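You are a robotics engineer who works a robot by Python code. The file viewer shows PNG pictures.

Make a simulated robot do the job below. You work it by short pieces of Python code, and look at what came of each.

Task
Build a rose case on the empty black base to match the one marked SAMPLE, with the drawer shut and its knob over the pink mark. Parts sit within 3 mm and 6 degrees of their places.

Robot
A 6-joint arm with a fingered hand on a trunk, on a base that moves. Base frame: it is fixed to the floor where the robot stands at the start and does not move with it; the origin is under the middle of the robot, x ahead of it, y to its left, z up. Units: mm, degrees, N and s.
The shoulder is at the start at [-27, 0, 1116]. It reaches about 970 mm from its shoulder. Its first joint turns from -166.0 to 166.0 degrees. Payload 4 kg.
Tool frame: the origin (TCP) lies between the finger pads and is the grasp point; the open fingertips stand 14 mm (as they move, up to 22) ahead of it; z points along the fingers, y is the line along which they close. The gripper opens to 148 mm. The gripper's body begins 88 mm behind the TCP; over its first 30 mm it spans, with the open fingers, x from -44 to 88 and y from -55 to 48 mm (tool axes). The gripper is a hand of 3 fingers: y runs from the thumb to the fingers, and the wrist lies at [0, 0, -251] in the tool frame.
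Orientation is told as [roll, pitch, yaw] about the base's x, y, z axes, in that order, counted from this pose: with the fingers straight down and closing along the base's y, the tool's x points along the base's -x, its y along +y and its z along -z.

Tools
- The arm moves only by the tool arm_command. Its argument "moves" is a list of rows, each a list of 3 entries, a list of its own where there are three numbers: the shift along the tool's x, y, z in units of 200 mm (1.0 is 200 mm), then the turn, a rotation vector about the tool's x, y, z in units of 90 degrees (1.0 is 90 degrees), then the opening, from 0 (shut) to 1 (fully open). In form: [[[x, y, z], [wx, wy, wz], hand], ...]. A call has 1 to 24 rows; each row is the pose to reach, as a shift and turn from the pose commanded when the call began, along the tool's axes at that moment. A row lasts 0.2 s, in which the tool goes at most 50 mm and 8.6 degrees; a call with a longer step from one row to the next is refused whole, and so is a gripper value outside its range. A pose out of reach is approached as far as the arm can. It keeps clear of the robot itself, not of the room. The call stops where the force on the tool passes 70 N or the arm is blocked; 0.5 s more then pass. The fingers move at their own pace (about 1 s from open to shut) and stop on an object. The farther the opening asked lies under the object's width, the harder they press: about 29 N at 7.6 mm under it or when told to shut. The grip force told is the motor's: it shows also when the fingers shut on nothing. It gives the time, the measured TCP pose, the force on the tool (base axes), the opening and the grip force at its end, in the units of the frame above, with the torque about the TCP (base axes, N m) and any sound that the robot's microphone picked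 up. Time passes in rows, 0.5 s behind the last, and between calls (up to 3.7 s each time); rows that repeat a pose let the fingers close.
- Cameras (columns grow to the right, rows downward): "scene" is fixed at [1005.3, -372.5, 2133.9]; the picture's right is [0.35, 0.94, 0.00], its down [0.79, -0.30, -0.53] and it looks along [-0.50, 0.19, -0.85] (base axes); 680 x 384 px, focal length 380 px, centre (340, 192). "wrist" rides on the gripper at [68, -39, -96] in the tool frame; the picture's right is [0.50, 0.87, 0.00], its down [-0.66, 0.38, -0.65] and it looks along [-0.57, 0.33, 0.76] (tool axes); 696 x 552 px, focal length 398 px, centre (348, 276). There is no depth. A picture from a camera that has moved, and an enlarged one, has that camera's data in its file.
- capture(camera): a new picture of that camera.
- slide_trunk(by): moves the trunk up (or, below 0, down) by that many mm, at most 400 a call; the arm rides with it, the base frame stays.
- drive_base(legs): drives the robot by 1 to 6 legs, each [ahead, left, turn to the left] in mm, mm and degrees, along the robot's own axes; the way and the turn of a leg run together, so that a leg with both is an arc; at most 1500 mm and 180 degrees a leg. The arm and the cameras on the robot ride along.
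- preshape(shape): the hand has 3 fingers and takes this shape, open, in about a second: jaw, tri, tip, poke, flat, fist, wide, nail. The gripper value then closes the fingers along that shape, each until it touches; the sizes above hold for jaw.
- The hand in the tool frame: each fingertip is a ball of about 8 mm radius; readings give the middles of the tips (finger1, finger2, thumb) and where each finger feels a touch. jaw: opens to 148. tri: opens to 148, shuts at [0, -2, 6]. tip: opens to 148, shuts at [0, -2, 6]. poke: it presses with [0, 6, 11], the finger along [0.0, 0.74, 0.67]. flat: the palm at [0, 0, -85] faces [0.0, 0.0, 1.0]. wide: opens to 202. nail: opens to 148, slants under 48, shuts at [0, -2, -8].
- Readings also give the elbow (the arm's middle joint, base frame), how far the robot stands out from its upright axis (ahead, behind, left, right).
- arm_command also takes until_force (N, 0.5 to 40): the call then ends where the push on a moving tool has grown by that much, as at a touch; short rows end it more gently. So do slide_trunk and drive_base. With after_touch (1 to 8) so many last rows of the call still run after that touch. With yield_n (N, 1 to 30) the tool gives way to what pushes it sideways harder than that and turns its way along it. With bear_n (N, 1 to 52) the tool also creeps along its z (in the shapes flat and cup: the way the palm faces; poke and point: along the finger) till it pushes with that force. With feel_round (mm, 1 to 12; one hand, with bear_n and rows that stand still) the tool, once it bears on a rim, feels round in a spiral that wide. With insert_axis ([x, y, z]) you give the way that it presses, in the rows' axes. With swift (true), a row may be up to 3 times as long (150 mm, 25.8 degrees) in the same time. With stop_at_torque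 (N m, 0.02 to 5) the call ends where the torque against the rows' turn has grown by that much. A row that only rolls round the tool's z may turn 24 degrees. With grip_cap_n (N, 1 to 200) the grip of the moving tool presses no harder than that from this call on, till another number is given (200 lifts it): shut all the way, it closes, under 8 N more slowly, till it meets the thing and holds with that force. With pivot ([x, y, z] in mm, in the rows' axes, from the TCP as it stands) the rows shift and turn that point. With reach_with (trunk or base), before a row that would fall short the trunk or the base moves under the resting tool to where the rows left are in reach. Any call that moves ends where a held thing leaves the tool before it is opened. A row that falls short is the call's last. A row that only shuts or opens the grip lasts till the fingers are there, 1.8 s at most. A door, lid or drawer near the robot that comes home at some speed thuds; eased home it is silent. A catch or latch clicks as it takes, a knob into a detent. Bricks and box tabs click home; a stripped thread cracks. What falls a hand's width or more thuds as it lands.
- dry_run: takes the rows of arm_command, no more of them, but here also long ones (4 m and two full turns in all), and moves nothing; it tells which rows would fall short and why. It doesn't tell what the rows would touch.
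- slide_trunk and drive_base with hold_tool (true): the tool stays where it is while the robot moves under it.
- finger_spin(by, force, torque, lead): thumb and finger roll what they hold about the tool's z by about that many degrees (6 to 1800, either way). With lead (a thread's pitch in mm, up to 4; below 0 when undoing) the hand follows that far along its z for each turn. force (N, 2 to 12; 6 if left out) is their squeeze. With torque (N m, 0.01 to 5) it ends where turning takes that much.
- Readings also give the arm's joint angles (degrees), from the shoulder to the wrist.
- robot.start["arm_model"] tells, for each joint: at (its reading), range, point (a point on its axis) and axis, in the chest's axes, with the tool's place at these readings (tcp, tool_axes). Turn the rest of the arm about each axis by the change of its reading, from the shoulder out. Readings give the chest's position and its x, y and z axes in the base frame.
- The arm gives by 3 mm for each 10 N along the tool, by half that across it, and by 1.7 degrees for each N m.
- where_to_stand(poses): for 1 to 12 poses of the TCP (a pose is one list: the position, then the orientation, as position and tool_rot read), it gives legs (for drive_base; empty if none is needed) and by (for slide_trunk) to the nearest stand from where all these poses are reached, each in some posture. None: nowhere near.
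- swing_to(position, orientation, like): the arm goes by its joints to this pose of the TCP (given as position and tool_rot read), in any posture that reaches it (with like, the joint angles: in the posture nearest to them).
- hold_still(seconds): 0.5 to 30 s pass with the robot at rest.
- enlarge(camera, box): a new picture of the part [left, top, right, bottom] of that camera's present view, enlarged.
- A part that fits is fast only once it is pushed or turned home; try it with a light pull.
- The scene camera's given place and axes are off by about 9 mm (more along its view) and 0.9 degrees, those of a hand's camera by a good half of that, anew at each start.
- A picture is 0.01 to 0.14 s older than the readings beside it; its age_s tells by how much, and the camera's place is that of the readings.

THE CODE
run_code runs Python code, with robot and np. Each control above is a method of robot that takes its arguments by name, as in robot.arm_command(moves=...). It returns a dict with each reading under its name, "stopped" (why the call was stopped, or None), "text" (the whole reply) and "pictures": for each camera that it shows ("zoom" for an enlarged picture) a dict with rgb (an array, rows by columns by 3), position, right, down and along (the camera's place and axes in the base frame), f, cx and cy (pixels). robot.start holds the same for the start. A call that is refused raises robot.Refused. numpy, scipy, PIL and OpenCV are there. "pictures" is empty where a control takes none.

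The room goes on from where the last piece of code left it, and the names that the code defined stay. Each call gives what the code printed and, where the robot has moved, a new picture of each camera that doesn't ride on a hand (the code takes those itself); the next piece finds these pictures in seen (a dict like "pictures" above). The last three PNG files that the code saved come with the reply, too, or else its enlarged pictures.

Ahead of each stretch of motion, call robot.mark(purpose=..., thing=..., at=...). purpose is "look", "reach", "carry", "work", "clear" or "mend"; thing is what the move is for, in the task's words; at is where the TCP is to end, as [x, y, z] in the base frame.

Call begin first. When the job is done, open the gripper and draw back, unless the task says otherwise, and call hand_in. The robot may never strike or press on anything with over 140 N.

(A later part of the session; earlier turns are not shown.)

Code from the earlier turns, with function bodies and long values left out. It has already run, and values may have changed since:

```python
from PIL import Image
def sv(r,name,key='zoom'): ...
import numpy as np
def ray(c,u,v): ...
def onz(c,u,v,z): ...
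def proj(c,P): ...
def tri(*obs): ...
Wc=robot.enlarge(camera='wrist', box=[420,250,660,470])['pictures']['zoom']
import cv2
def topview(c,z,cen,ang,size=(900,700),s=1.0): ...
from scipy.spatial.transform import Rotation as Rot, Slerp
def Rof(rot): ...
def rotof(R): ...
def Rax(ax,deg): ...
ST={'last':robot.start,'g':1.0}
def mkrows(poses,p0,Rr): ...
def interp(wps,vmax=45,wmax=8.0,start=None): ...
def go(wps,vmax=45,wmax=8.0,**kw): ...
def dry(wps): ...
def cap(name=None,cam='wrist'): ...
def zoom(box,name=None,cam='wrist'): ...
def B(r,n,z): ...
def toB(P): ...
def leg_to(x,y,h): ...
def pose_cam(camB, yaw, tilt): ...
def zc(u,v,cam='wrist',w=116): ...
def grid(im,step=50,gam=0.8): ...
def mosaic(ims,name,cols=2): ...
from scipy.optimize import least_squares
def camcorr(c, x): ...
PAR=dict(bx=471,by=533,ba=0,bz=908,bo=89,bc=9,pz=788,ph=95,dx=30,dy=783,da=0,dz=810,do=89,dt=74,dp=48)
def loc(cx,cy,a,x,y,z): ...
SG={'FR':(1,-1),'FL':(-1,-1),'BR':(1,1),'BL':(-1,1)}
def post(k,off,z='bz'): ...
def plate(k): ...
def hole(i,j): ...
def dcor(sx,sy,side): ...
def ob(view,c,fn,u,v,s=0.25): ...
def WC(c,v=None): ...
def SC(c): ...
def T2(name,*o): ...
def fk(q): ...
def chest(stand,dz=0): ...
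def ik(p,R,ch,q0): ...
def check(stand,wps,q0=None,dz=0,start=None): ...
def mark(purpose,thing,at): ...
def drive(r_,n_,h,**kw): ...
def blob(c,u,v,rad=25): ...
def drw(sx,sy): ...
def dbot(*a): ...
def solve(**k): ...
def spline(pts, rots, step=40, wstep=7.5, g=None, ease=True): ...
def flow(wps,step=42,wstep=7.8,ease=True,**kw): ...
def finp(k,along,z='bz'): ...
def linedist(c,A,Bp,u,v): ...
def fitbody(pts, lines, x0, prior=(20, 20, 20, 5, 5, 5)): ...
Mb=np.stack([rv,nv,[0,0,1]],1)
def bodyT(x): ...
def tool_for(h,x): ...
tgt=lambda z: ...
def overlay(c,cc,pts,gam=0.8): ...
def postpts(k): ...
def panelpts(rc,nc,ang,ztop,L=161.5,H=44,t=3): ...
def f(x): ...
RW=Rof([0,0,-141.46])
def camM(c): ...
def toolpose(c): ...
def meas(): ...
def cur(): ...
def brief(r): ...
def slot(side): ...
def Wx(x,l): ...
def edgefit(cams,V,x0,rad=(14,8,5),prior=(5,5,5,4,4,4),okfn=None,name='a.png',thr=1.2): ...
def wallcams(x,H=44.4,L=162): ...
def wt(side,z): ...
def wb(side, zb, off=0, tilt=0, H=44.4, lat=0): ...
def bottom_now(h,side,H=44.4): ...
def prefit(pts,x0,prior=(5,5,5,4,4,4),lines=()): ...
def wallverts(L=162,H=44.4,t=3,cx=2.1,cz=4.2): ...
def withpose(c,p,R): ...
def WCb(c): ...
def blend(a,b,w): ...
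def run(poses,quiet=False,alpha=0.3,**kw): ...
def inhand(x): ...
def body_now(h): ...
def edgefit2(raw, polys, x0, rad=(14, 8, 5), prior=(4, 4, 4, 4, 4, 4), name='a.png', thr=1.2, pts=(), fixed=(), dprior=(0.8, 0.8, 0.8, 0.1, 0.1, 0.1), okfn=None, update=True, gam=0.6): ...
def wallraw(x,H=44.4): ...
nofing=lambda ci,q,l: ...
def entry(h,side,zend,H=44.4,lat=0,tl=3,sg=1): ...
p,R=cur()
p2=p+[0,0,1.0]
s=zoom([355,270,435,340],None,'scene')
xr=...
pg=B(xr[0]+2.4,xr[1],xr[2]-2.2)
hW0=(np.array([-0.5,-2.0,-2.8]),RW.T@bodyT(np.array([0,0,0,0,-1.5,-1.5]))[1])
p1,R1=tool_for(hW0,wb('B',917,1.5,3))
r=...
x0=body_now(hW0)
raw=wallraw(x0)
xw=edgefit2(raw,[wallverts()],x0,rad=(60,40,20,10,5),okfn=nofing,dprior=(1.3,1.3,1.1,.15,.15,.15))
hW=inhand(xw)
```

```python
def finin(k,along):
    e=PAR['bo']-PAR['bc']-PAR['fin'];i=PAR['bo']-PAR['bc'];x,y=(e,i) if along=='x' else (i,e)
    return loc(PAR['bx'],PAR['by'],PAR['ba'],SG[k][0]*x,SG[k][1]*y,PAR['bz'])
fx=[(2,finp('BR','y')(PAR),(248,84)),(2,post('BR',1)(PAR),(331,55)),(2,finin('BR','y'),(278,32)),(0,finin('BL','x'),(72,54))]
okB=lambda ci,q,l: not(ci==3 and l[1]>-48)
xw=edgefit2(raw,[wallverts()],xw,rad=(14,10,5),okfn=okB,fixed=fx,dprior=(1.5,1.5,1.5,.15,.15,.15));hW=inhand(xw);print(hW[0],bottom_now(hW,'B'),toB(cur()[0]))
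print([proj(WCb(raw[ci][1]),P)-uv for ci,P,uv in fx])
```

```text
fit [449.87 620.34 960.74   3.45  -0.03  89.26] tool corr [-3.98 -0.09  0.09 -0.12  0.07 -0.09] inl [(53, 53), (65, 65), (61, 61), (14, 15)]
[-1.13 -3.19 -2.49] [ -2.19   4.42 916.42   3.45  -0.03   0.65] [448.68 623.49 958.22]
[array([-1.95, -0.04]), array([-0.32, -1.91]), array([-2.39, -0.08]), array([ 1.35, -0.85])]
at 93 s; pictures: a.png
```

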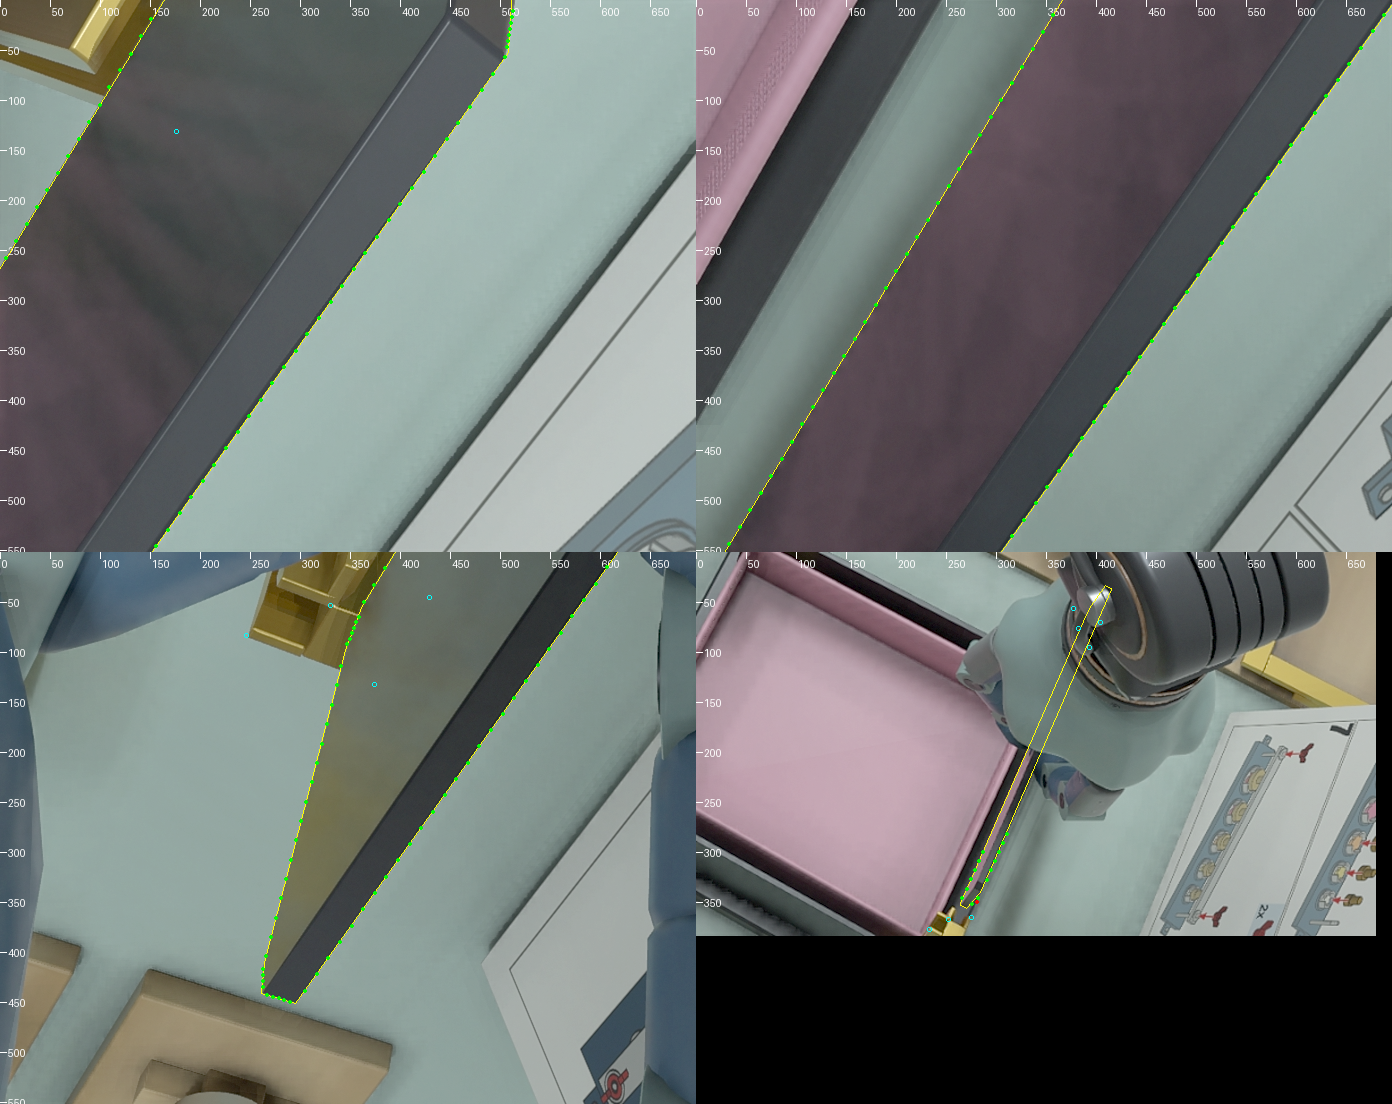

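```python
r=go([tool_for(hW,wb('B',912.5,1.6,3))],vmax=4)
x0=body_now(hW);raw=wallraw(x0);xw=edgefit2(raw,[wallverts()],x0,rad=(12,8,5),okfn=okB,update=False,dprior=(.01,)*6)
print([proj(WCb(raw[ci][1]),P) for ci,P,uv in fx])
```

```text
track err [-0.55  0.04  1.19] [0.22 0.19 0.14]
t 93.2 B [450.2 625.7 955.2] rot [-1.5, 2.8, -52.0] F [ 0.3 -0.4 -0.7] T [-0.05  0.02 -0.01] w 3.2 ff 20.2 J [38.0, 41.6, 0.0, 70.9, 7.1, 64.2, -39.1] 
    {'touch': [None, None, [0.2, -5.3, 4.3]]}
fit [452.24 622.44 957.28   3.13  -0.1   88.67] tool corr [ 0.  0.  0.  0. -0.  0.] inl [(57, 57), (63, 63), (61, 61), (15, 15)]
[array([242.29,  88.84]), array([327.8 ,  57.01]), array([271.3 ,  35.83]), array([118.5 , -16.32])]
at 93 s; pictures: scene, a.png
```

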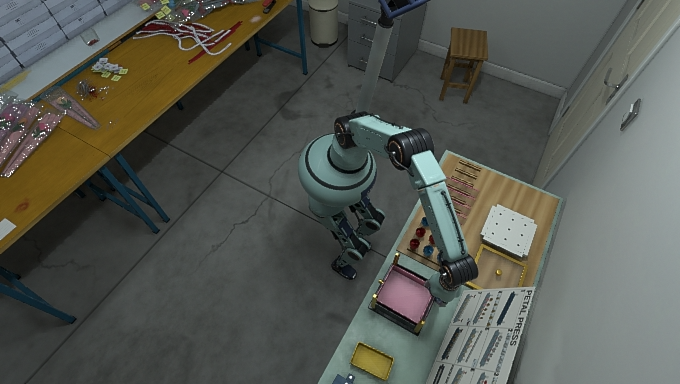

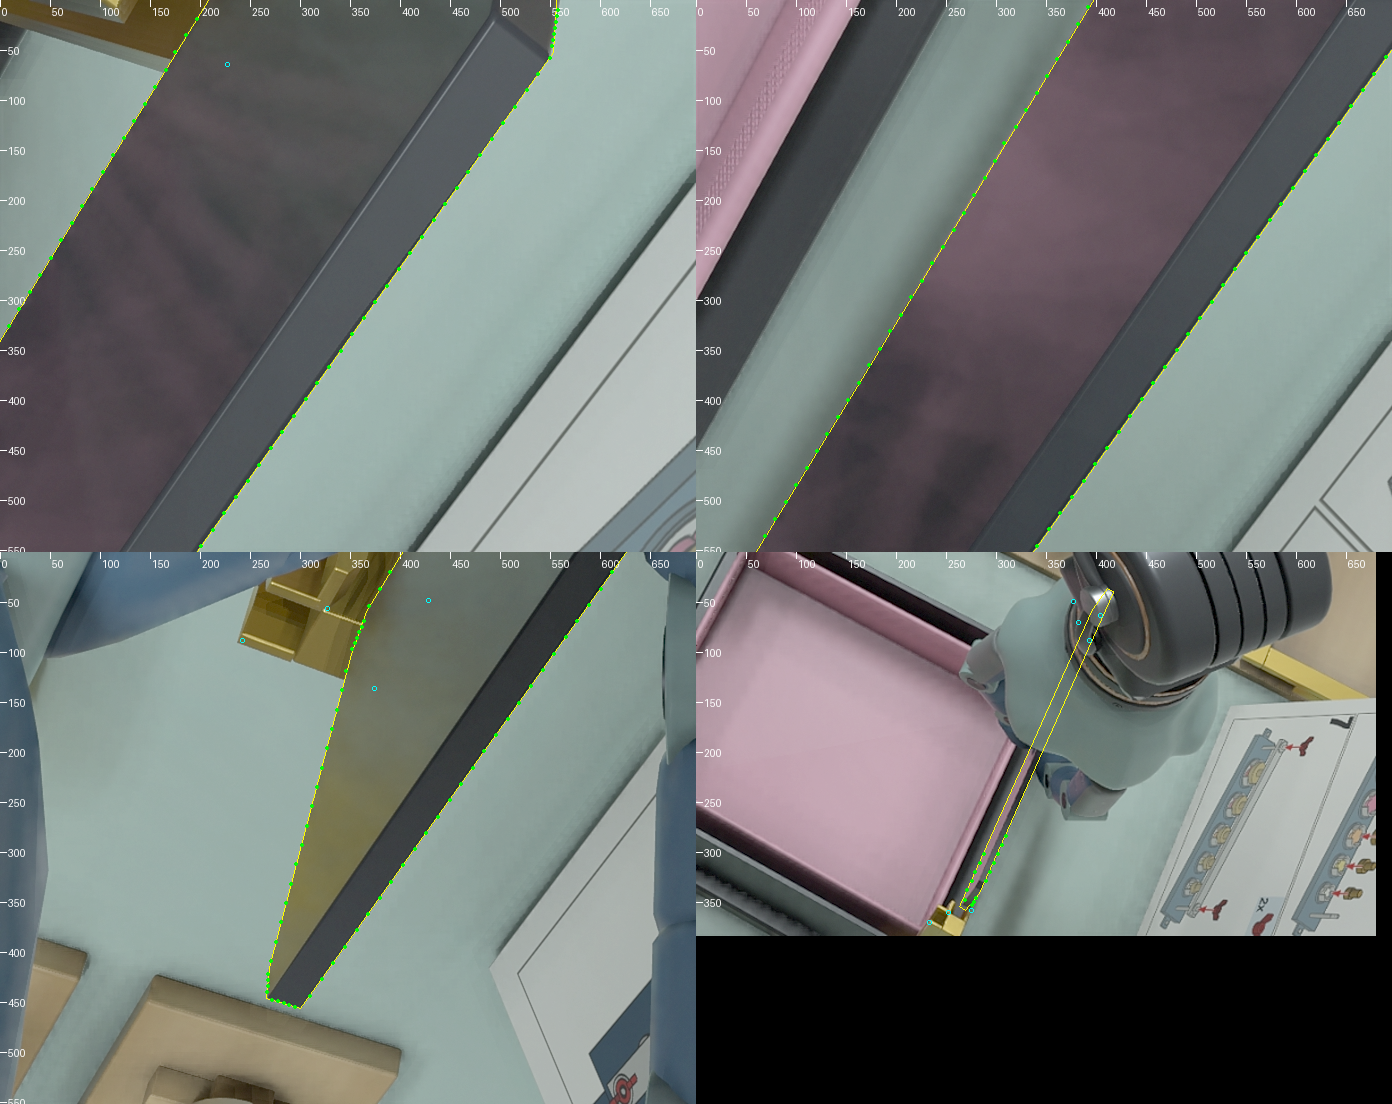

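```python
fx=[(2,finp('BR','y')(PAR),(238,91)),(2,post('BR',1)(PAR),(323,61)),(0,finin('BL','x'),(102,9))]
xw=edgefit2(raw,[wallverts()],xw,rad=(8,5),okfn=okB,fixed=fx,dprior=(1.2,1.2,1.2,.15,.15,.15));hW=inhand(xw);b=bottom_now(hW,'B');print(hW[0],b)
if abs(b[0])<1.6 and abs(b[1]-1.5)<2.5:
    mark('work','black wall panel',tool_for(hW,wb('B',805))[0])
    r=run(entry(hW,'B',805.5),until_force=6);print(bottom_now(hW,'B'))
    c=cap('b.png');zoom([375,260,455,340],'c.png','scene')
```

```text
fit [450.79 622.57 958.01   3.13  -0.09  88.73] tool corr [-1.46  0.14  0.73 -0.01 -0.    0.07] inl [(57, 57), (63, 63), (61, 61), (15, 15)]
[-1.14 -3.24 -2.58] [  0.13   3.3  913.68   3.13  -0.09   0.12]
  track err [ 2.27  0.61 -0.31] [-0.1  -0.2   0.09]
t 98.6 B [452.5 626.5 846.4] rot [-1.8, -0.6, -52.0] F [-0.2 -0.4  1.3] T [-0.02 -0.04 -0.04] w 3.2 ff 20.2 J [36.1, 49.5, 0.0, 74.7, 4.2, 50.5, -36.4] 
    {'touch': [None, None, [0.4, -5.6, 4.9]]}
[  0.18  -0.72 805.41  -0.06   0.03   0.03]
at 99 s; pictures: scene, a.png, b.png, c.png
```

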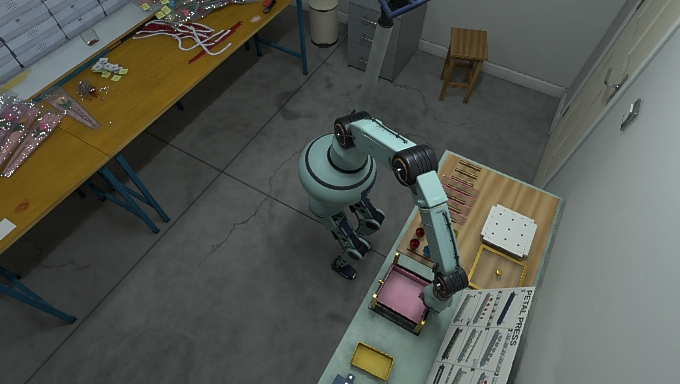

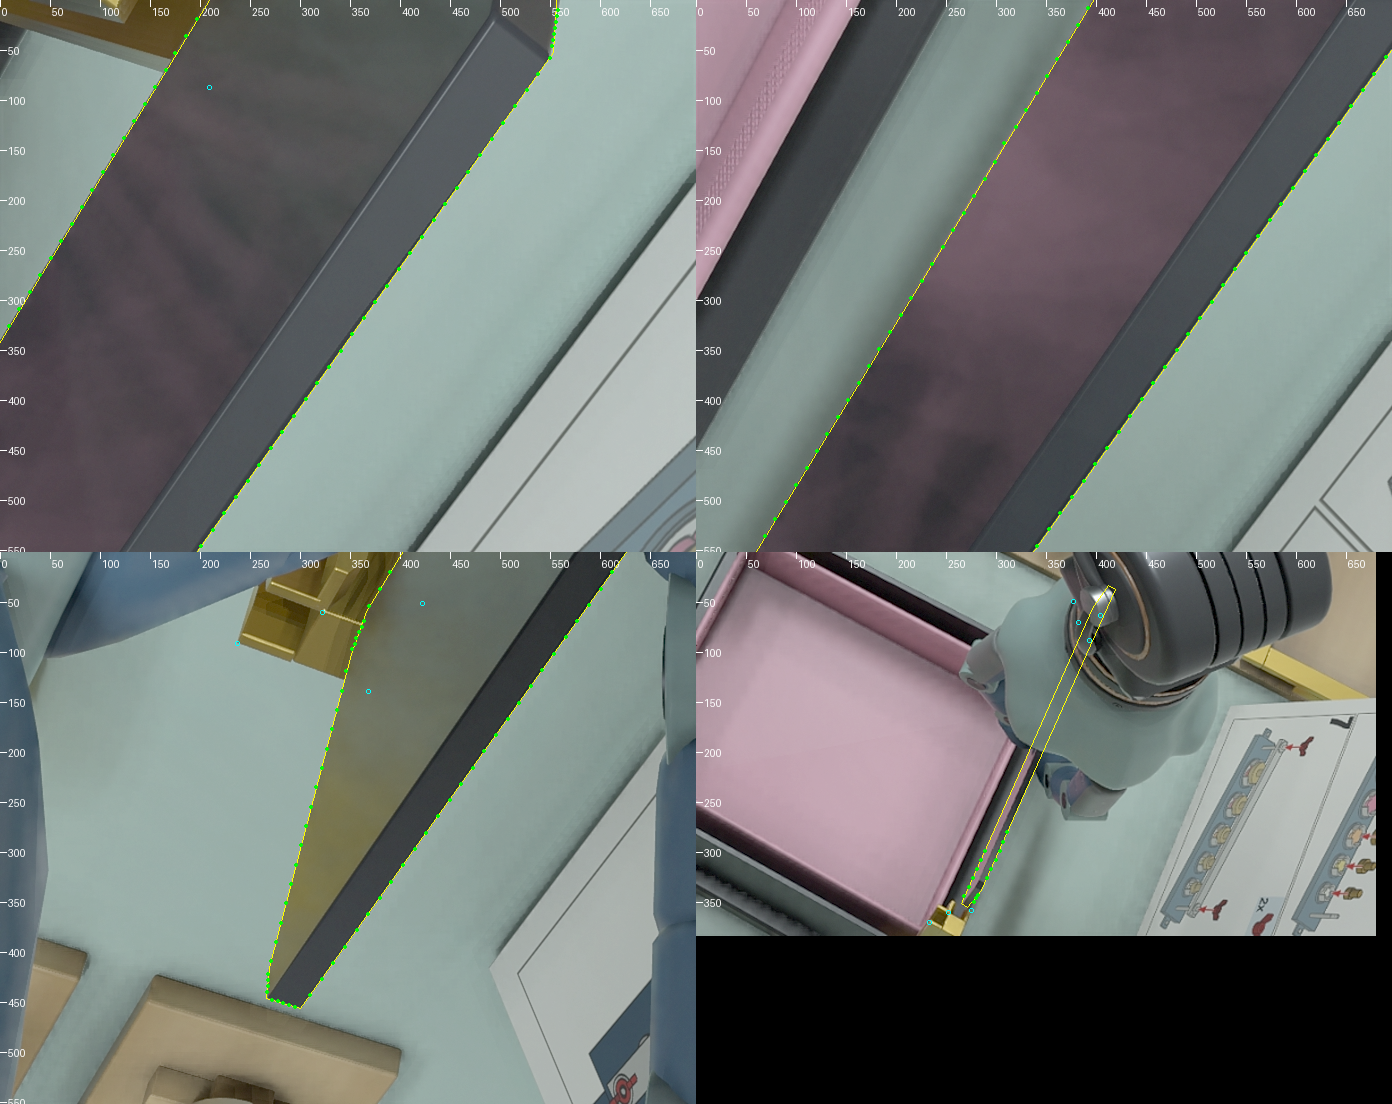

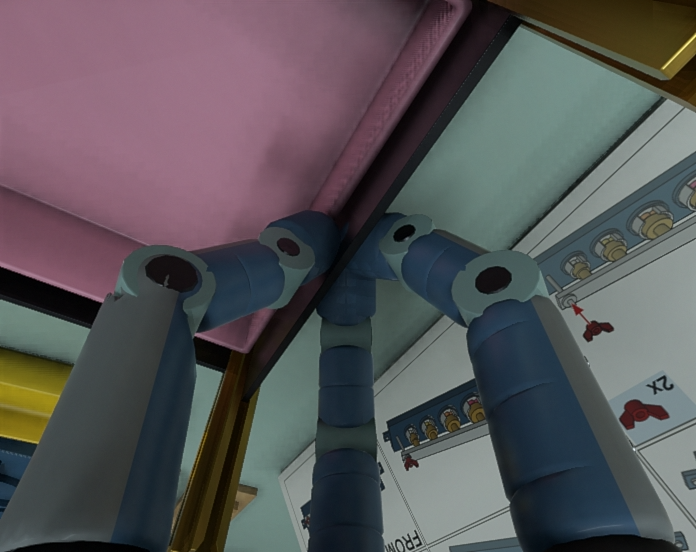

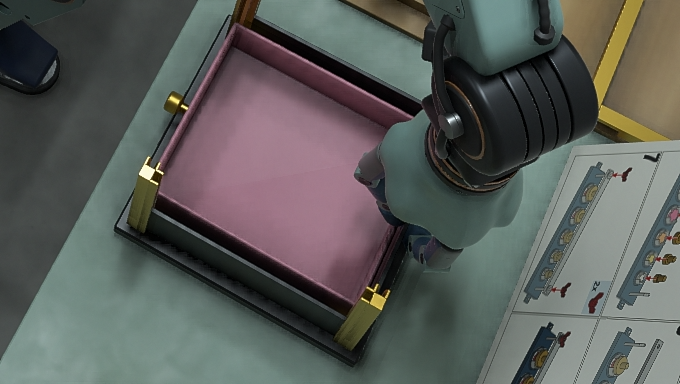

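```python
p,R=cur();p2=p+[0,0,0.5]
pe=B(440,585,975)
mark('clear','black wall panel',pe)
r=run([(p,R,0.05),(p2,R,0.11),(p2+[0,0,2],R,0.14)]+spline([p2+[0,0,2],p2+[0,0,50],pe],[R,R,Rof([0,0,-45])],35,7,[0.14,0.18,0.25]))
c=cap('a.png');s=zoom([360,250,460,340],None,'scene')
ST['wang']={'B':90,'F':90}
P=[Wx(wb(k,PAR['pz']),(x,y,0)) for k in'LRB' for x in(-1.5,1.5) for y in np.linspace(-75,75,9)]
overlay(s,SC(s),P,.6).save('b.png');overlay(c,WC(c),P,.6).save('a.png')
```

```text
track err [ 0.73 -1.23 -0.08] [ 0.14 -0.15 -0.13]
t 101.6 B [441.4 583.4 975. ] rot [0.1, -0.2, -45.1] F [-0.1  0.8  0.6] T [ 0.02 -0.02  0.  ] w 37.4 ff 0.0 J [39.4, 32.4, 0.0, 84.8, 6.2, 56.5, -47.3]
at 102 s; pictures: scene, b.png, a.png
```

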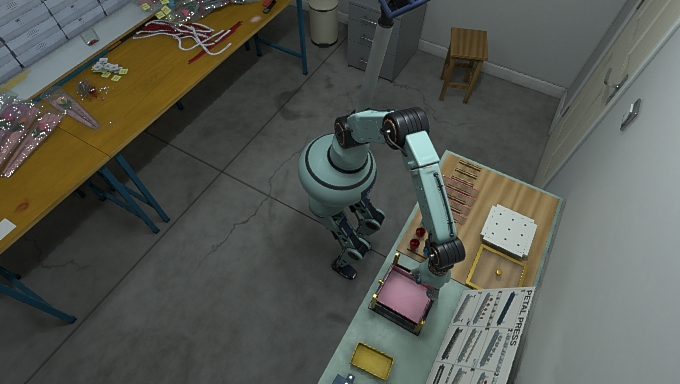

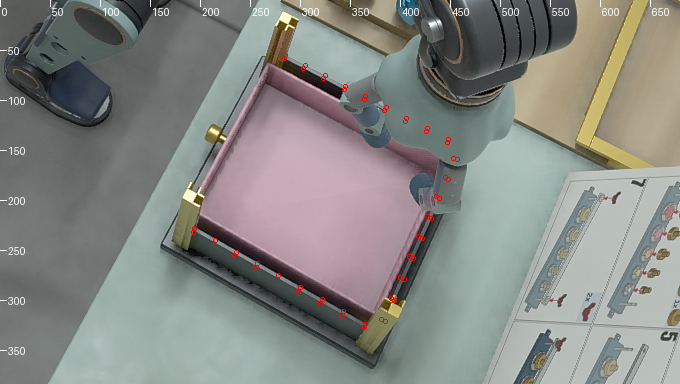

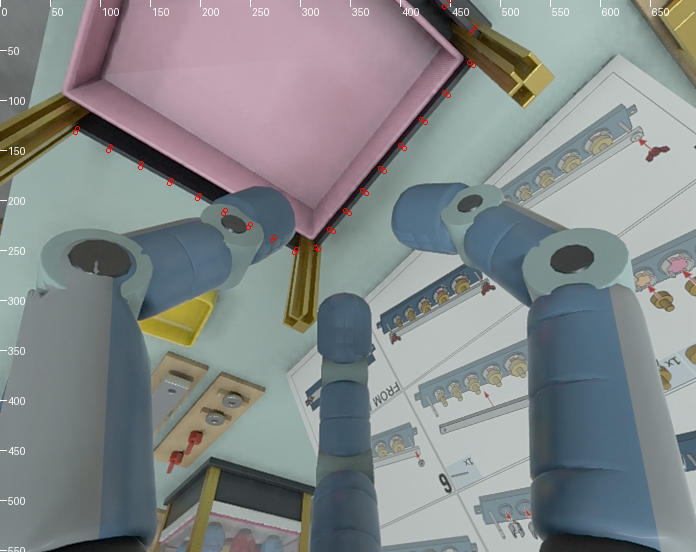

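```python
cT=WC(withpose(c,np.zeros(3),np.eye(3)))
def fing(uv,ang,hw=8.5):
    e=np.array([np.cos(np.radians(ang)),np.sin(np.radians(ang)),0]);nn=np.array([-e[1],e[0],0])
    p,d=ray(cT,*uv);off=hw*np.sign(p@nn);X=p+d*(off-p@nn)/(d@nn);return np.array([X@e,X[2]])
print('open 37',ST['last']['fingertips'])
for nm,uv,a in [('thumb PIP',(98,257),-90),('thumb DIP',(233,223),-90),('f1 PIP',(572,258),30),('f1 DIP',(469,203),30),('th PIP outer',(36,275),-90),('th PIP top',(100,231),-90)]: print(nm,fing(uv,a))
print('shut')
for nm,uv,a in [('thumb PIP',(176,274),-90),('thumb DIP',(291,247),-90),('f1 PIP',(491,282),30),('f1 DIP',(404,237),30)]: print(nm,fing(uv,a))
print('open 148')
for nm,uv,a in [('thumb PIP',(20,252),-90),('thumb DIP',(40,145),-90),('f1 PIP',(670,251),30),('f1 DIP',(636,143),30)]: print(nm,fing(uv,a))
print('base',fing((90,548),-90,0),fing((610,540),30,0))
s=zoom([470,185,560,265],None,'scene');grid(cv2.resize(s['rgb'],None,fx=2,fy=2,interpolation=cv2.INTER_CUBIC),100,0.7).save('a.png')
grid(cv2.resize(Wc['rgb'][330:552,330:520],None,fx=4,fy=4,interpolation=cv2.INTER_CUBIC),100,0.6).save('b.png')
```

```text
open 37 [[22.8, 13.2, 5.4], [-23.3, 12.7, 5.7], [0.1, -25.9, 5.1]]
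thumb PIP [ 55.93 -38.23]
thumb DIP [ 36.45 -11.56]
f1 PIP [ 53.69 -37.87]
f1 DIP [41.77 -6.89]
th PIP outer [ 61.47 -46.61]
th PIP top [ 58.46 -31.67]
shut
thumb PIP [ 42.92 -35.27]
thumb DIP [ 20.77 -10.93]
f1 PIP [ 38.96 -35.98]
f1 DIP [23.44 -8.53]
open 148
thumb PIP [ 65.59 -43.19]
thumb DIP [ 77.98 -13.85]
f1 PIP [ 66.21 -44.33]
f1 DIP [ 77.38 -13.02]
base [ 37.84 -78.71] [ 39.5  -78.76]
at 102 s; pictures: a.png, b.png
```

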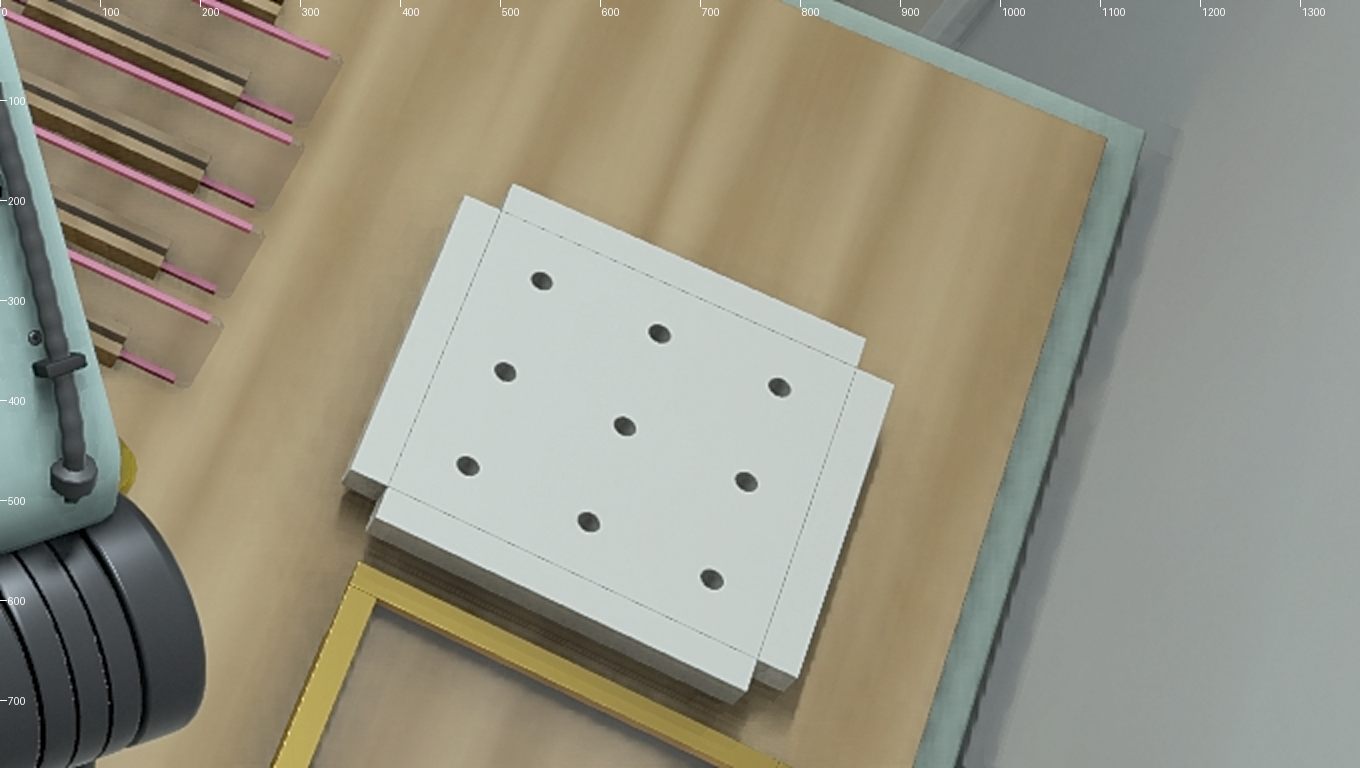

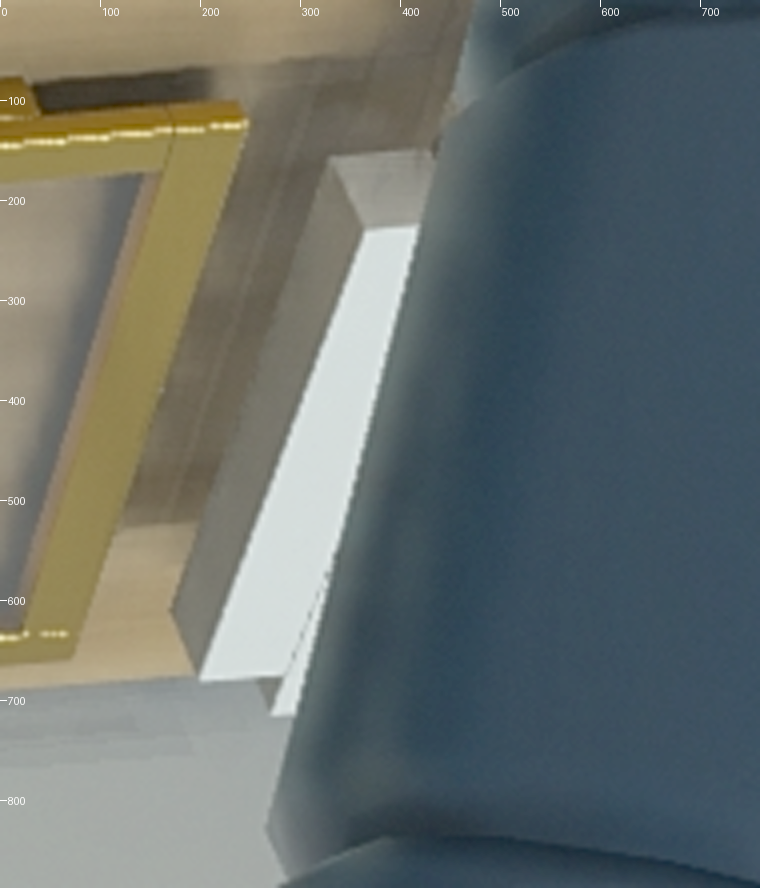

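```python
def Rside(head,th):
    h=np.array([np.cos(np.radians(head)),np.sin(np.radians(head)),0]);t=np.radians(th)
    z=np.cos(t)*h+np.array([0,0,-np.sin(t)]);y=-np.sin(t)*h+np.array([0,0,-np.cos(t)]);return np.stack([np.cross(y,z),y,z],1)
hp=-50+PAR['da'];hf=40+PAR['ba']
p,R=cur()
for st in [(-250,160,40),(-300,160,40)]:
    print(st);sh=B(st[0]-88.4,st[1]-160.1,0)
    q=check(st,[(B(-120,760,900),Rside(hp,45)),(B(-130,795,830),Rside(hp,21)),(B(-57,793,812),Rside(hp,21)),(B(-57,793,840),Rside(hp,0)),(B(-57,793,900),Rside(hp,-8)),(B(0,600,960),Rside(hp+30,-8)),(B(29,480,960),Rside(hf,-8))],start=(p+sh,R))
for st in [(170,150,40),(120,150,40),(170,100,40),(100,140,40)]:
    print(st);check(st,[(B(448,466,950),Rside(hf,-8)),(B(448,466,850),Rside(hf,-8)),(B(448,466,850),Rside(hf,5)),(B(448,400,830),Rside(hf,10)),(B(448,420,812),Rside(hf,30))],q0=q)
```

```text
(-250, 160, 40)
[-120.  760.  900.] [ -4.  52.   0.  70. -51.  67. -56.] err 0.0
[-130.  795.  830.] [ -9.  80.   0.  38. -68.  87. -52.] err 0.0
[-57. 793. 812.] [ -3.  80.   0.  41. -71.  81. -51.] err 0.0
[-57. 793. 840.] [ -5.  97.   0.  16. -87.  96. -59.] err 0.0
[-57. 793. 900.] [ -4.  88.   0.  31. -93. 100. -54.] err 0.0
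[ -0. 600. 960.] [   5.   52.    0.  125. -123.  100.    5.] err 0.0
[ 29. 480. 960.] [  19.   50.    0.  147. -164.  115.   12.] err 189.2
(-300, 160, 40)
[-120.  760.  900.] [  0.  52.   0.  70. -52.  63. -59.] err 0.0
[-130.  795.  830.] [ -5.  78.   0.  42. -70.  83. -52.] err 0.0
[-57. 793. 812.] [  1.  80.   0.  42. -73.  77. -52.] err 0.0
[-57. 793. 840.] [ -0.  94.   0.  22. -89.  92. -56.] err 0.0
[-57. 793. 900.] [ -0.  87.   0.  33. -95.  96. -53.] err 0.0
[ -0. 600. 960.] [  13.   52.    0.  124. -131.   99.    4.] err 0.0
[ 29. 480. 960.] [  23.   50.    0.  146. -164.  115.   13.] err 207.4
(170, 150, 40)
[448. 466. 950.] [  19.   51.    0.  147. -164.  115.   12.] err 190.6
[448. 466. 850.] [  19.   65.    0.  138. -164.  115.   12.] err 196.1
[448. 466. 850.] [  18.   65.    0.  144. -164.  115.    8.] err 181.8
[448. 400. 830.] [  19.   69.    0.  147. -164.  115.    6.] err 197.5
[448. 420. 812.] [  18.   69.    0.  147. -164.  107.   -1.] err 187.0
(120, 150, 40)
[448. 466. 950.] [  23.   51.    0.  146. -164.  115.   13.] err 208.6
[448. 466. 850.] [  23.   67.    0.  133. -164.  115.   13.] err 211.7
[448. 466. 850.] [  22.   66.    0.  139. -164.  115.    8.] err 203.9
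[448. 400. 830.] [  23.   68.    0.  146. -164.  115.    6.] err 219.0
[448. 420. 812.] [  23.   61.    0.  147. -164.   95.   -7.] err 211.7
(170, 100, 40)
[448. 466. 950.] [  17.   51.    0.  144. -164.  115.   12.] err 174.5
[448. 466. 850.] [  18.   67.    0.  131. -164.  115.   12.] err 178.0
[448. 466. 850.] [  16.   66.    0.  138. -164.  115.    8.] err 170.7
[448. 400. 830.] [  18.   68.    0.  145. -164.  115.    6.] err 182.4
[448. 420. 812.] [  17.   58.    0.  147. -164.   92.   -5.] err 177.6
(100, 140, 40)
[448. 466. 950.] [  25.   53.    0.  142. -164.  115.   13.] err 213.2
[448. 466. 850.] [  25.   68.    0.  129. -164.  115.   13.] err 214.6
[448. 466. 850.] [  23.   67.    0.  136. -164.  115.    8.] err 210.5
[448. 400. 830.] [  25.   69.    0.  143. -164.  115.    6.] err 225.0
[448. 420. 812.] [  24.   56.    0.  145. -164.   87.  -10.] err 220.4
at 102 s; pictures: none, as the robot has not moved
```

```python
st=(-300,162,40);sh=B(st[0]-88.4,st[1]-160.1,0);p,R=cur()
q=check(st,[(B(-110,760,915),Rside(hp,48)),(B(-135,795,835),Rside(hp,22)),(B(-57,793,812),Rside(hp,22)),(B(-57,793,845),Rside(hp,0)),(B(-57,793,900),Rside(hp,-12)),(B(-130,720,990),Rside(hf-45,-12))],start=(p+sh,R))
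# rigid carry with the base
rel=np.array([-130-st[0],720-st[1]]);a=np.radians(45);Rm=np.array([[np.cos(a),-np.sin(a)],[np.sin(a),np.cos(a)]]);st2=np.array([448,466])-Rm@rel;print(st2)
check((*st2,85),[(B(448,466,990),Rside(hf,-12)),(B(448,466,860),Rside(hf,-12)),(B(448,466,860),Rside(hf,0)),(B(448,430,840),Rside(hf,20)),(B(448,400,812),Rside(hf,20))],q0=q)
```

```text
[-110.  760.  915.] [  2.  49.   0.  71. -49.  62. -63.] err 0.0
[-135.  795.  835.] [ -5.  76.   0.  45. -69.  82. -51.] err 0.0
[-57. 793. 812.] [  1.  78.   0.  44. -72.  76. -52.] err 0.0
[-57. 793. 845.] [ -0.  91.   0.  27. -89.  92. -54.] err 0.0
[-57. 793. 900.] [ -0.  90.   0.  29. -99.  98. -54.] err 0.0
[-130.  720.  990.] [  -1.   51.    0.  115. -134.   98.   -5.] err 0.0
[722.36 -48.77]
[448. 466. 990.] [  -1.   51.    0.  115. -134.   98.   -5.] err 0.0
[448. 466. 860.] [  -1.   70.    0.  101. -133.  102.   -0.] err 0.0
[448. 466. 860.] [  -1.   63.    0.  108. -132.   89.   -1.] err 0.0
[448. 430. 840.] [  -3.   52.    0.  117. -130.   69.   -2.] err 0.0
[448. 400. 812.] [  -6.   56.    0.  118. -128.   72.    1.] err 0.0
at 102 s; pictures: none, as the robot has not moved
```

```python
def drive(r_,n_,h,legs=None,**kw):
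    T=B(r_,n_,0);r=robot.drive_base(legs=legs or [leg_to(T[0],T[1],h)],**kw);ST['last']=r;brief(r)
    ST['cmd']=blend(meas(),(np.array(r['position']),Rof(r['tool_rot'])),.5)
    x,y,hh=r['robot x, y, heading'];ST['stand']=(*[float(v) for v in toB(np.array([x,y,0]))[:2]],hh);print('stand',ST['stand'],r['stands out']);return r
mark('reach','white deck',B(-135,795,835))
r=drive(-300,160,40)
dry([(B(-110,760,915),Rside(hp,48)),(B(-135,795,835),Rside(hp,22)),(B(-57,793,812),Rside(hp,22)),(B(-57,793,845),Rside(hp,0)),(B(-57,793,900),Rside(hp,-12))]);
```

```text
t 105.5 B [ 50.5 583.2 974.9] rot [0.0, -0.1, -45.8] F [ 0.6 -0.1  1. ] T [ 0.01  0.02 -0.01] w 37.4 ff 0.1 J [39.3, 32.5, 0.0, 84.8, 6.1, 56.5, -47.2] 
stand (-304.30117667383183, 163.9604948605651, 39.6) [483.0, 283.0, 331.0, 414.0]
every row is in reach
fingertips at the last pose, as now bent (base frame): [[559.0, 532.0, 888.0], [595.0, 560.0, 888.0], [572.0, 553.0, 926.0]]
at 106 s; pictures: scene
```

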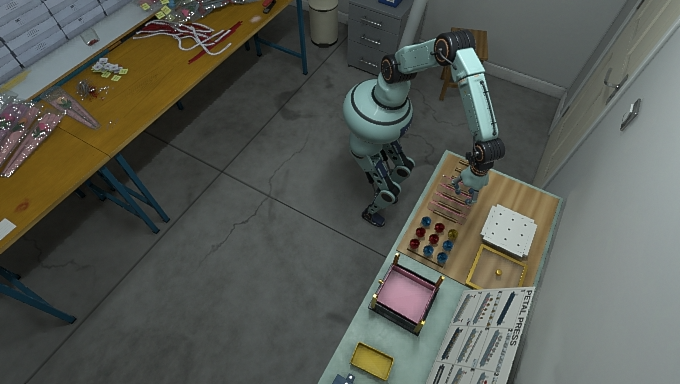

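```python
r=flow([(B(-105,755,920),Rside(hp,50),0.28),(B(-135,795,826),Rside(hp,22),0.28)],step=40,wstep=7.5);print(r['fingertips'])
W11=cap('a.png');s=zoom([460,150,560,250],None,'scene');grid(cv2.resize(s['rgb'],None,fx=2,fy=2,interpolation=cv2.INTER_CUBIC),100,0.7).save('b.png')
```

```text
track err [ 0.96  1.39 -0.71] [-0.14  0.14 -0.14]
t 109.5 B [-133.4  795.7  825.5] rot [-67.8, 0.1, 38.3] F [ 0.8 -0.6  0.5] T [-0.01 -0.02 -0.02] w 40.8 ff 0.1 J [-5.5, 77.9, 0.0, 42.5, -69.3, 81.7, -51.9] 
[[24.3, 13.7, 6.8], [-24.6, 13.3, 6.0], [-0.2, -28.3, 5.8]]
at 110 s; pictures: scene, a.png, b.png
```

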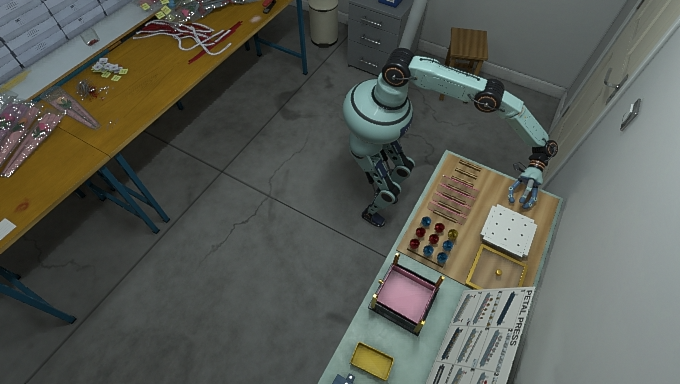

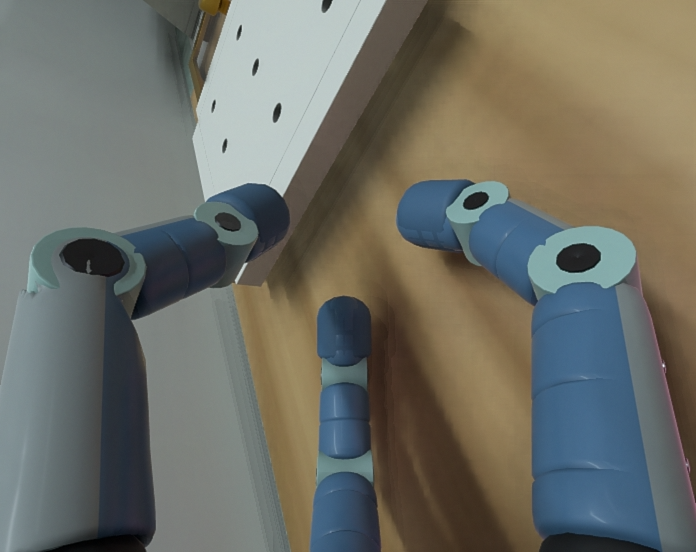

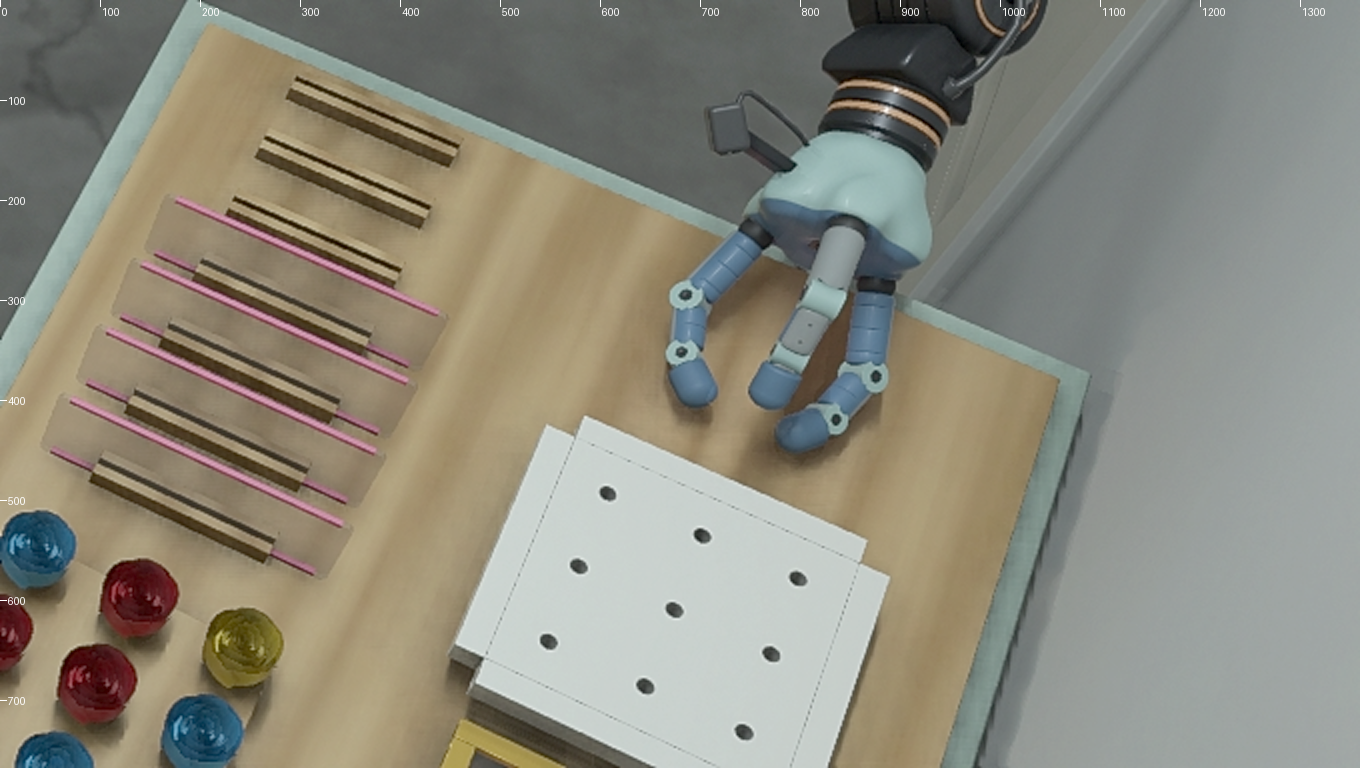

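```python
Z11=[zoom([180,0,380,159]),zoom([190,200,306,292]),zoom([330,0,500,135])]
P=[hole(i,j)(PAR) for i in(-1,0,1) for j in(-1,0,1)]+[f(*a)(PAR) for f in(dcor,dbot) for a in[(-1,1,1),(-1,1,0),(-1,-1,1),(1,1,0),(1,1,1)]]+[dbot(-1,1,1)(PAR)*s_+dbot(-1,-1,1)(PAR)*(1-s_) for s_ in np.linspace(0,1,12)]
mosaic([overlay(z,WC(z),P) for z in Z11],'a.png')
for i,j in[(-1,1),(0,1),(1,1),(0,0),(1,0)]:
    uv=proj(WC(Z11[0]),hole(i,j)(PAR));print((i,j),uv,np.array(blob(Z11[0],*uv,45)) if 45<uv[1]<507 else None)
```

```text
(-1, 1) [219.01 689.05] None
(0, 1) [167.51 512.18] None
(1, 1) [127.2  373.74] [117.25 368.46]
(0, 0) [276.22 239.86] [263.17 233.53]
(1, 0) [218.27 118.79] [206.56 113.51]
at 110 s; pictures: a.png
```

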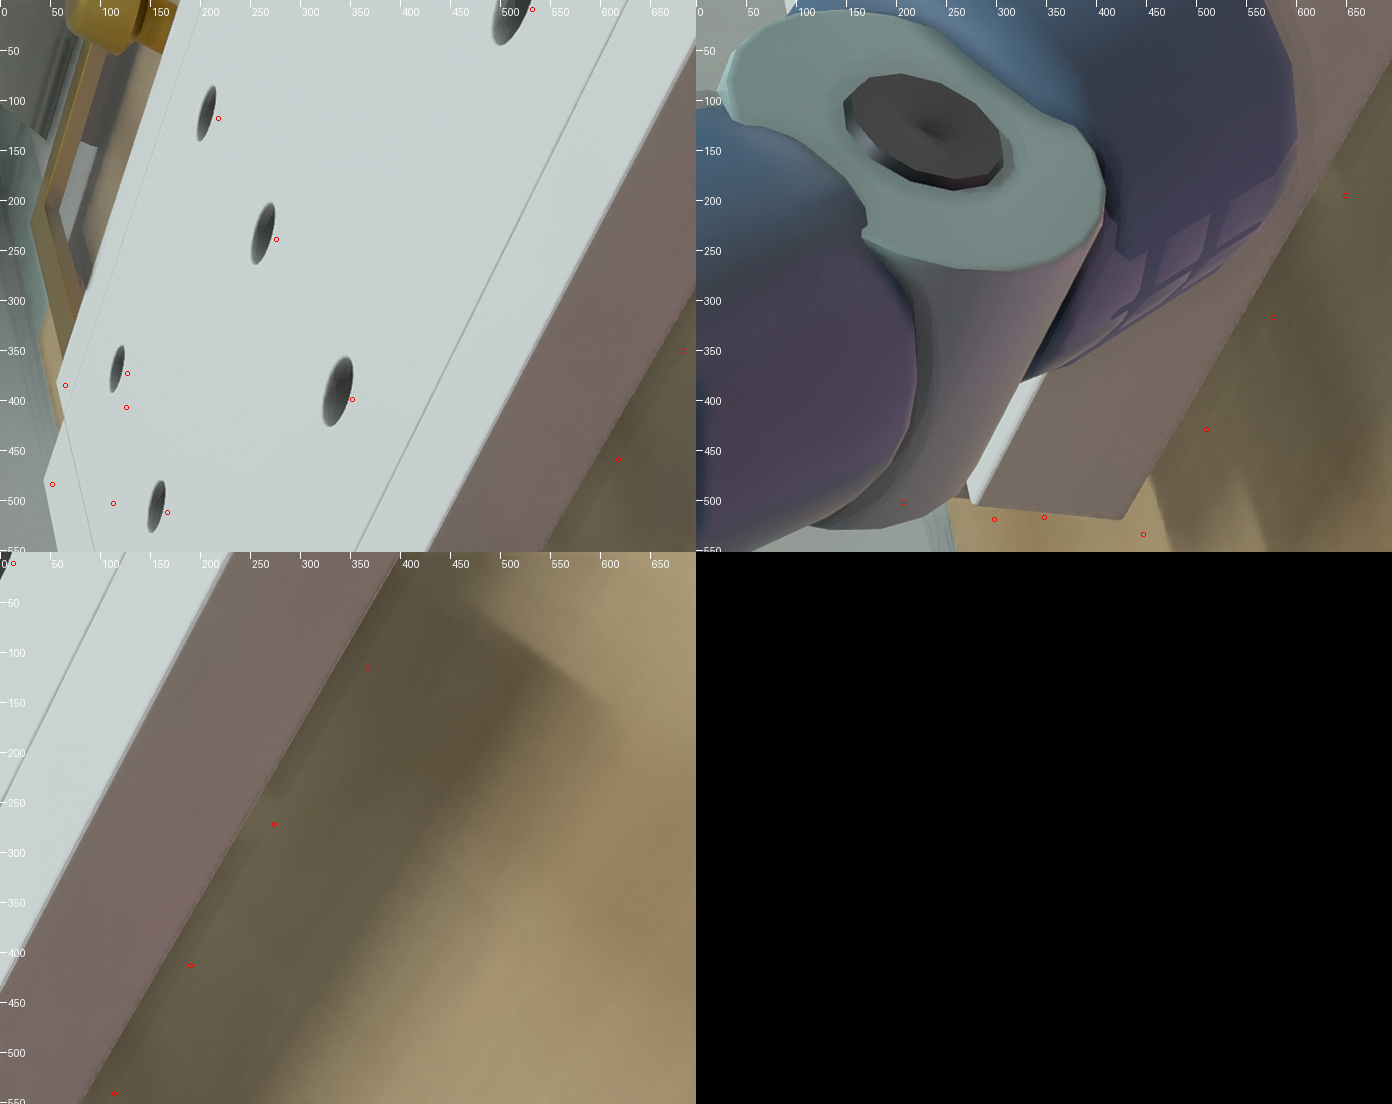

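```python
o11=[(Z11[0],hole(1,1),(117.3,368.5)),(Z11[0],hole(0,0),(263.2,233.5)),(Z11[0],hole(1,0),(206.6,113.5)),(Z11[0],hole(0,1),(156.5,506.5)),(Z11[0],hole(-1,0),(338,391.5)),(Z11[1],dcor(-1,1,1),(276,505)),(Z11[1],dbot(-1,1,1),(426,520)),(Z11[0],dcor(1,1,1),(56,381)),(Z11[0],dcor(1,1,0),(44,480))]
print([ (proj(WC(c_),f_(PAR))-uv).round(0).tolist() for c_,f_,uv in o11])
def toolfit(obs,dprior=(1.5,1.5,1.5,.2,.2,.2),update=True):
    p0,R0_=ST['cmd']
    T=lambda y:(p0+Mb@y[:3],Rot.from_rotvec(np.radians(Mb@y[3:])).as_matrix()@R0_)
    f=lambda y:np.r_[np.concatenate([(proj(WC(withpose(c_,*T(y))),P)-uv)/1.5 for c_,P,uv in obs]),y/dprior]
    s=least_squares(f,np.zeros(6));print('toolfit',s.x,'res',(s.fun[:-6]*1.5).round(1),toB(T(s.x)[0]))
    if update: ST['cmd']=T(s.x)
o11=[o for o in o11 if np.linalg.norm(proj(WC(o[0]),o[1](PAR))-o[2])<40]
for c_,f_,uv in o11: ob('W11',c_,f_,*uv,.3)
solve(vs=(0.12,0.8))
toolfit([(c_,f_(PAR),uv) for c_,f_,uv in o11])
print('deck underside',PAR['dz']-PAR['dth'],'board',PAR['wz']-41)
```

```text
[[10.0, 5.0], [13.0, 6.0], [12.0, 5.0], [11.0, 6.0], [15.0, 8.0], [22.0, 14.0], [22.0, 14.0], [9.0, 5.0], [9.0, 4.0]]
wrist [ 0.96  0.5   0.35  0.17  1.05 -1.57] scene [  1.09   0.89   0.64  -6.05   0.52 -15.66]
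{'W0': [-0.09, 0.09, 0.02, -0.78, 0.13, 0.06], 'W10': [0.0, -0.01, -0.07, -0.04, 0.23, -0.13], 'W11': [0.0, 0.03, 0.05, 0.21, -0.06, -0.03], 'W3': [0.05, 0.01, 0.04, -0.01, 0.27, -0.53], 'W4': [-0.03, 0.05, -0.04, 0.55, -0.1, -0.19], 'W5': [-0.03, -0.03, -0.0, -0.22, 0.34, 0.29], 'W6': [0.03, 0.0, -0.01, -0.03, -0.27, -0.16], 'W7': [0.03, -0.03, 0.05, -0.37, -0.38, 0.7]}
{'bx': 449.59, 'by': 536.65, 'ba': -1.37, 'bz': 907.05, 'bo': 90.53, 'bc': 8.6, 'pz': 792.67, 'ph': 96.85, 'dx': 14.96, 'dy': 791.72, 'da': -1.53, 'dz': 823.09, 'do': 90.69, 'dt': 74.86, 'dp': 49.91, 'wx': -173.87, 'wy': 770.01, 'wa': -2.29, 'wz': 828.44, 'ww': 74.18, 'wl': 84.76, 'dth': 13.71, 'fin': 6.14}
toolfit [-0.06  1.27 -0.88 -0.08  0.08 -0.07] res [-0.1  0.  -0.1  0.1  0.  -0.1 -0.1 -0.3 -0.5  0.5  0.2 -0.2  0.1  0.2
  0.7  0.2 -0.1 -0.5] [-134.77  796.69  824.9 ]
deck underside 809.3865162266026 board 787.438725860882
at 110 s; pictures: none, as the robot has not moved
```

```python
R22=Rside(hp,22)
def dk(x,y,z): return loc(PAR['dx'],PAR['dy'],PAR['da'],x,y,z)
pin=dk(-PAR['do']+19,0,813.5)
mark('reach','white deck',pin)
r=go([(dk(-PAR['do']-22,0,813.8),R22,0.28),(pin,R22,0.28)],vmax=8,until_force=3);print(r['fingertips'])
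W12=cap('a.png');s=zoom([470,175,560,265],None,'scene')
P=[hole(i,j)(PAR) for i in(-1,0,1) for j in(-1,0,1)]
overlay(s,SC(s),P,.7).resize((1360,768),Image.BICUBIC).save('b.png')
```

```text
track err [ 0.83 -0.27  1.37] [-0.14  0.19  0.03]
t 113.1 B [-55.3 792.6 815.1] rot [-67.8, 0.2, 38.5] F [ 0.2 -0.1 -0.3] T [ 0.01  0.   -0.01] w 40.8 ff 0.0 J [1.1, 78.0, 0.0, 44.2, -72.7, 75.7, -52.0] 
[[24.3, 13.7, 6.8], [-24.6, 13.3, 6.0], [-0.2, -28.3, 5.8]]
at 113 s; pictures: scene, a.png, b.png
```

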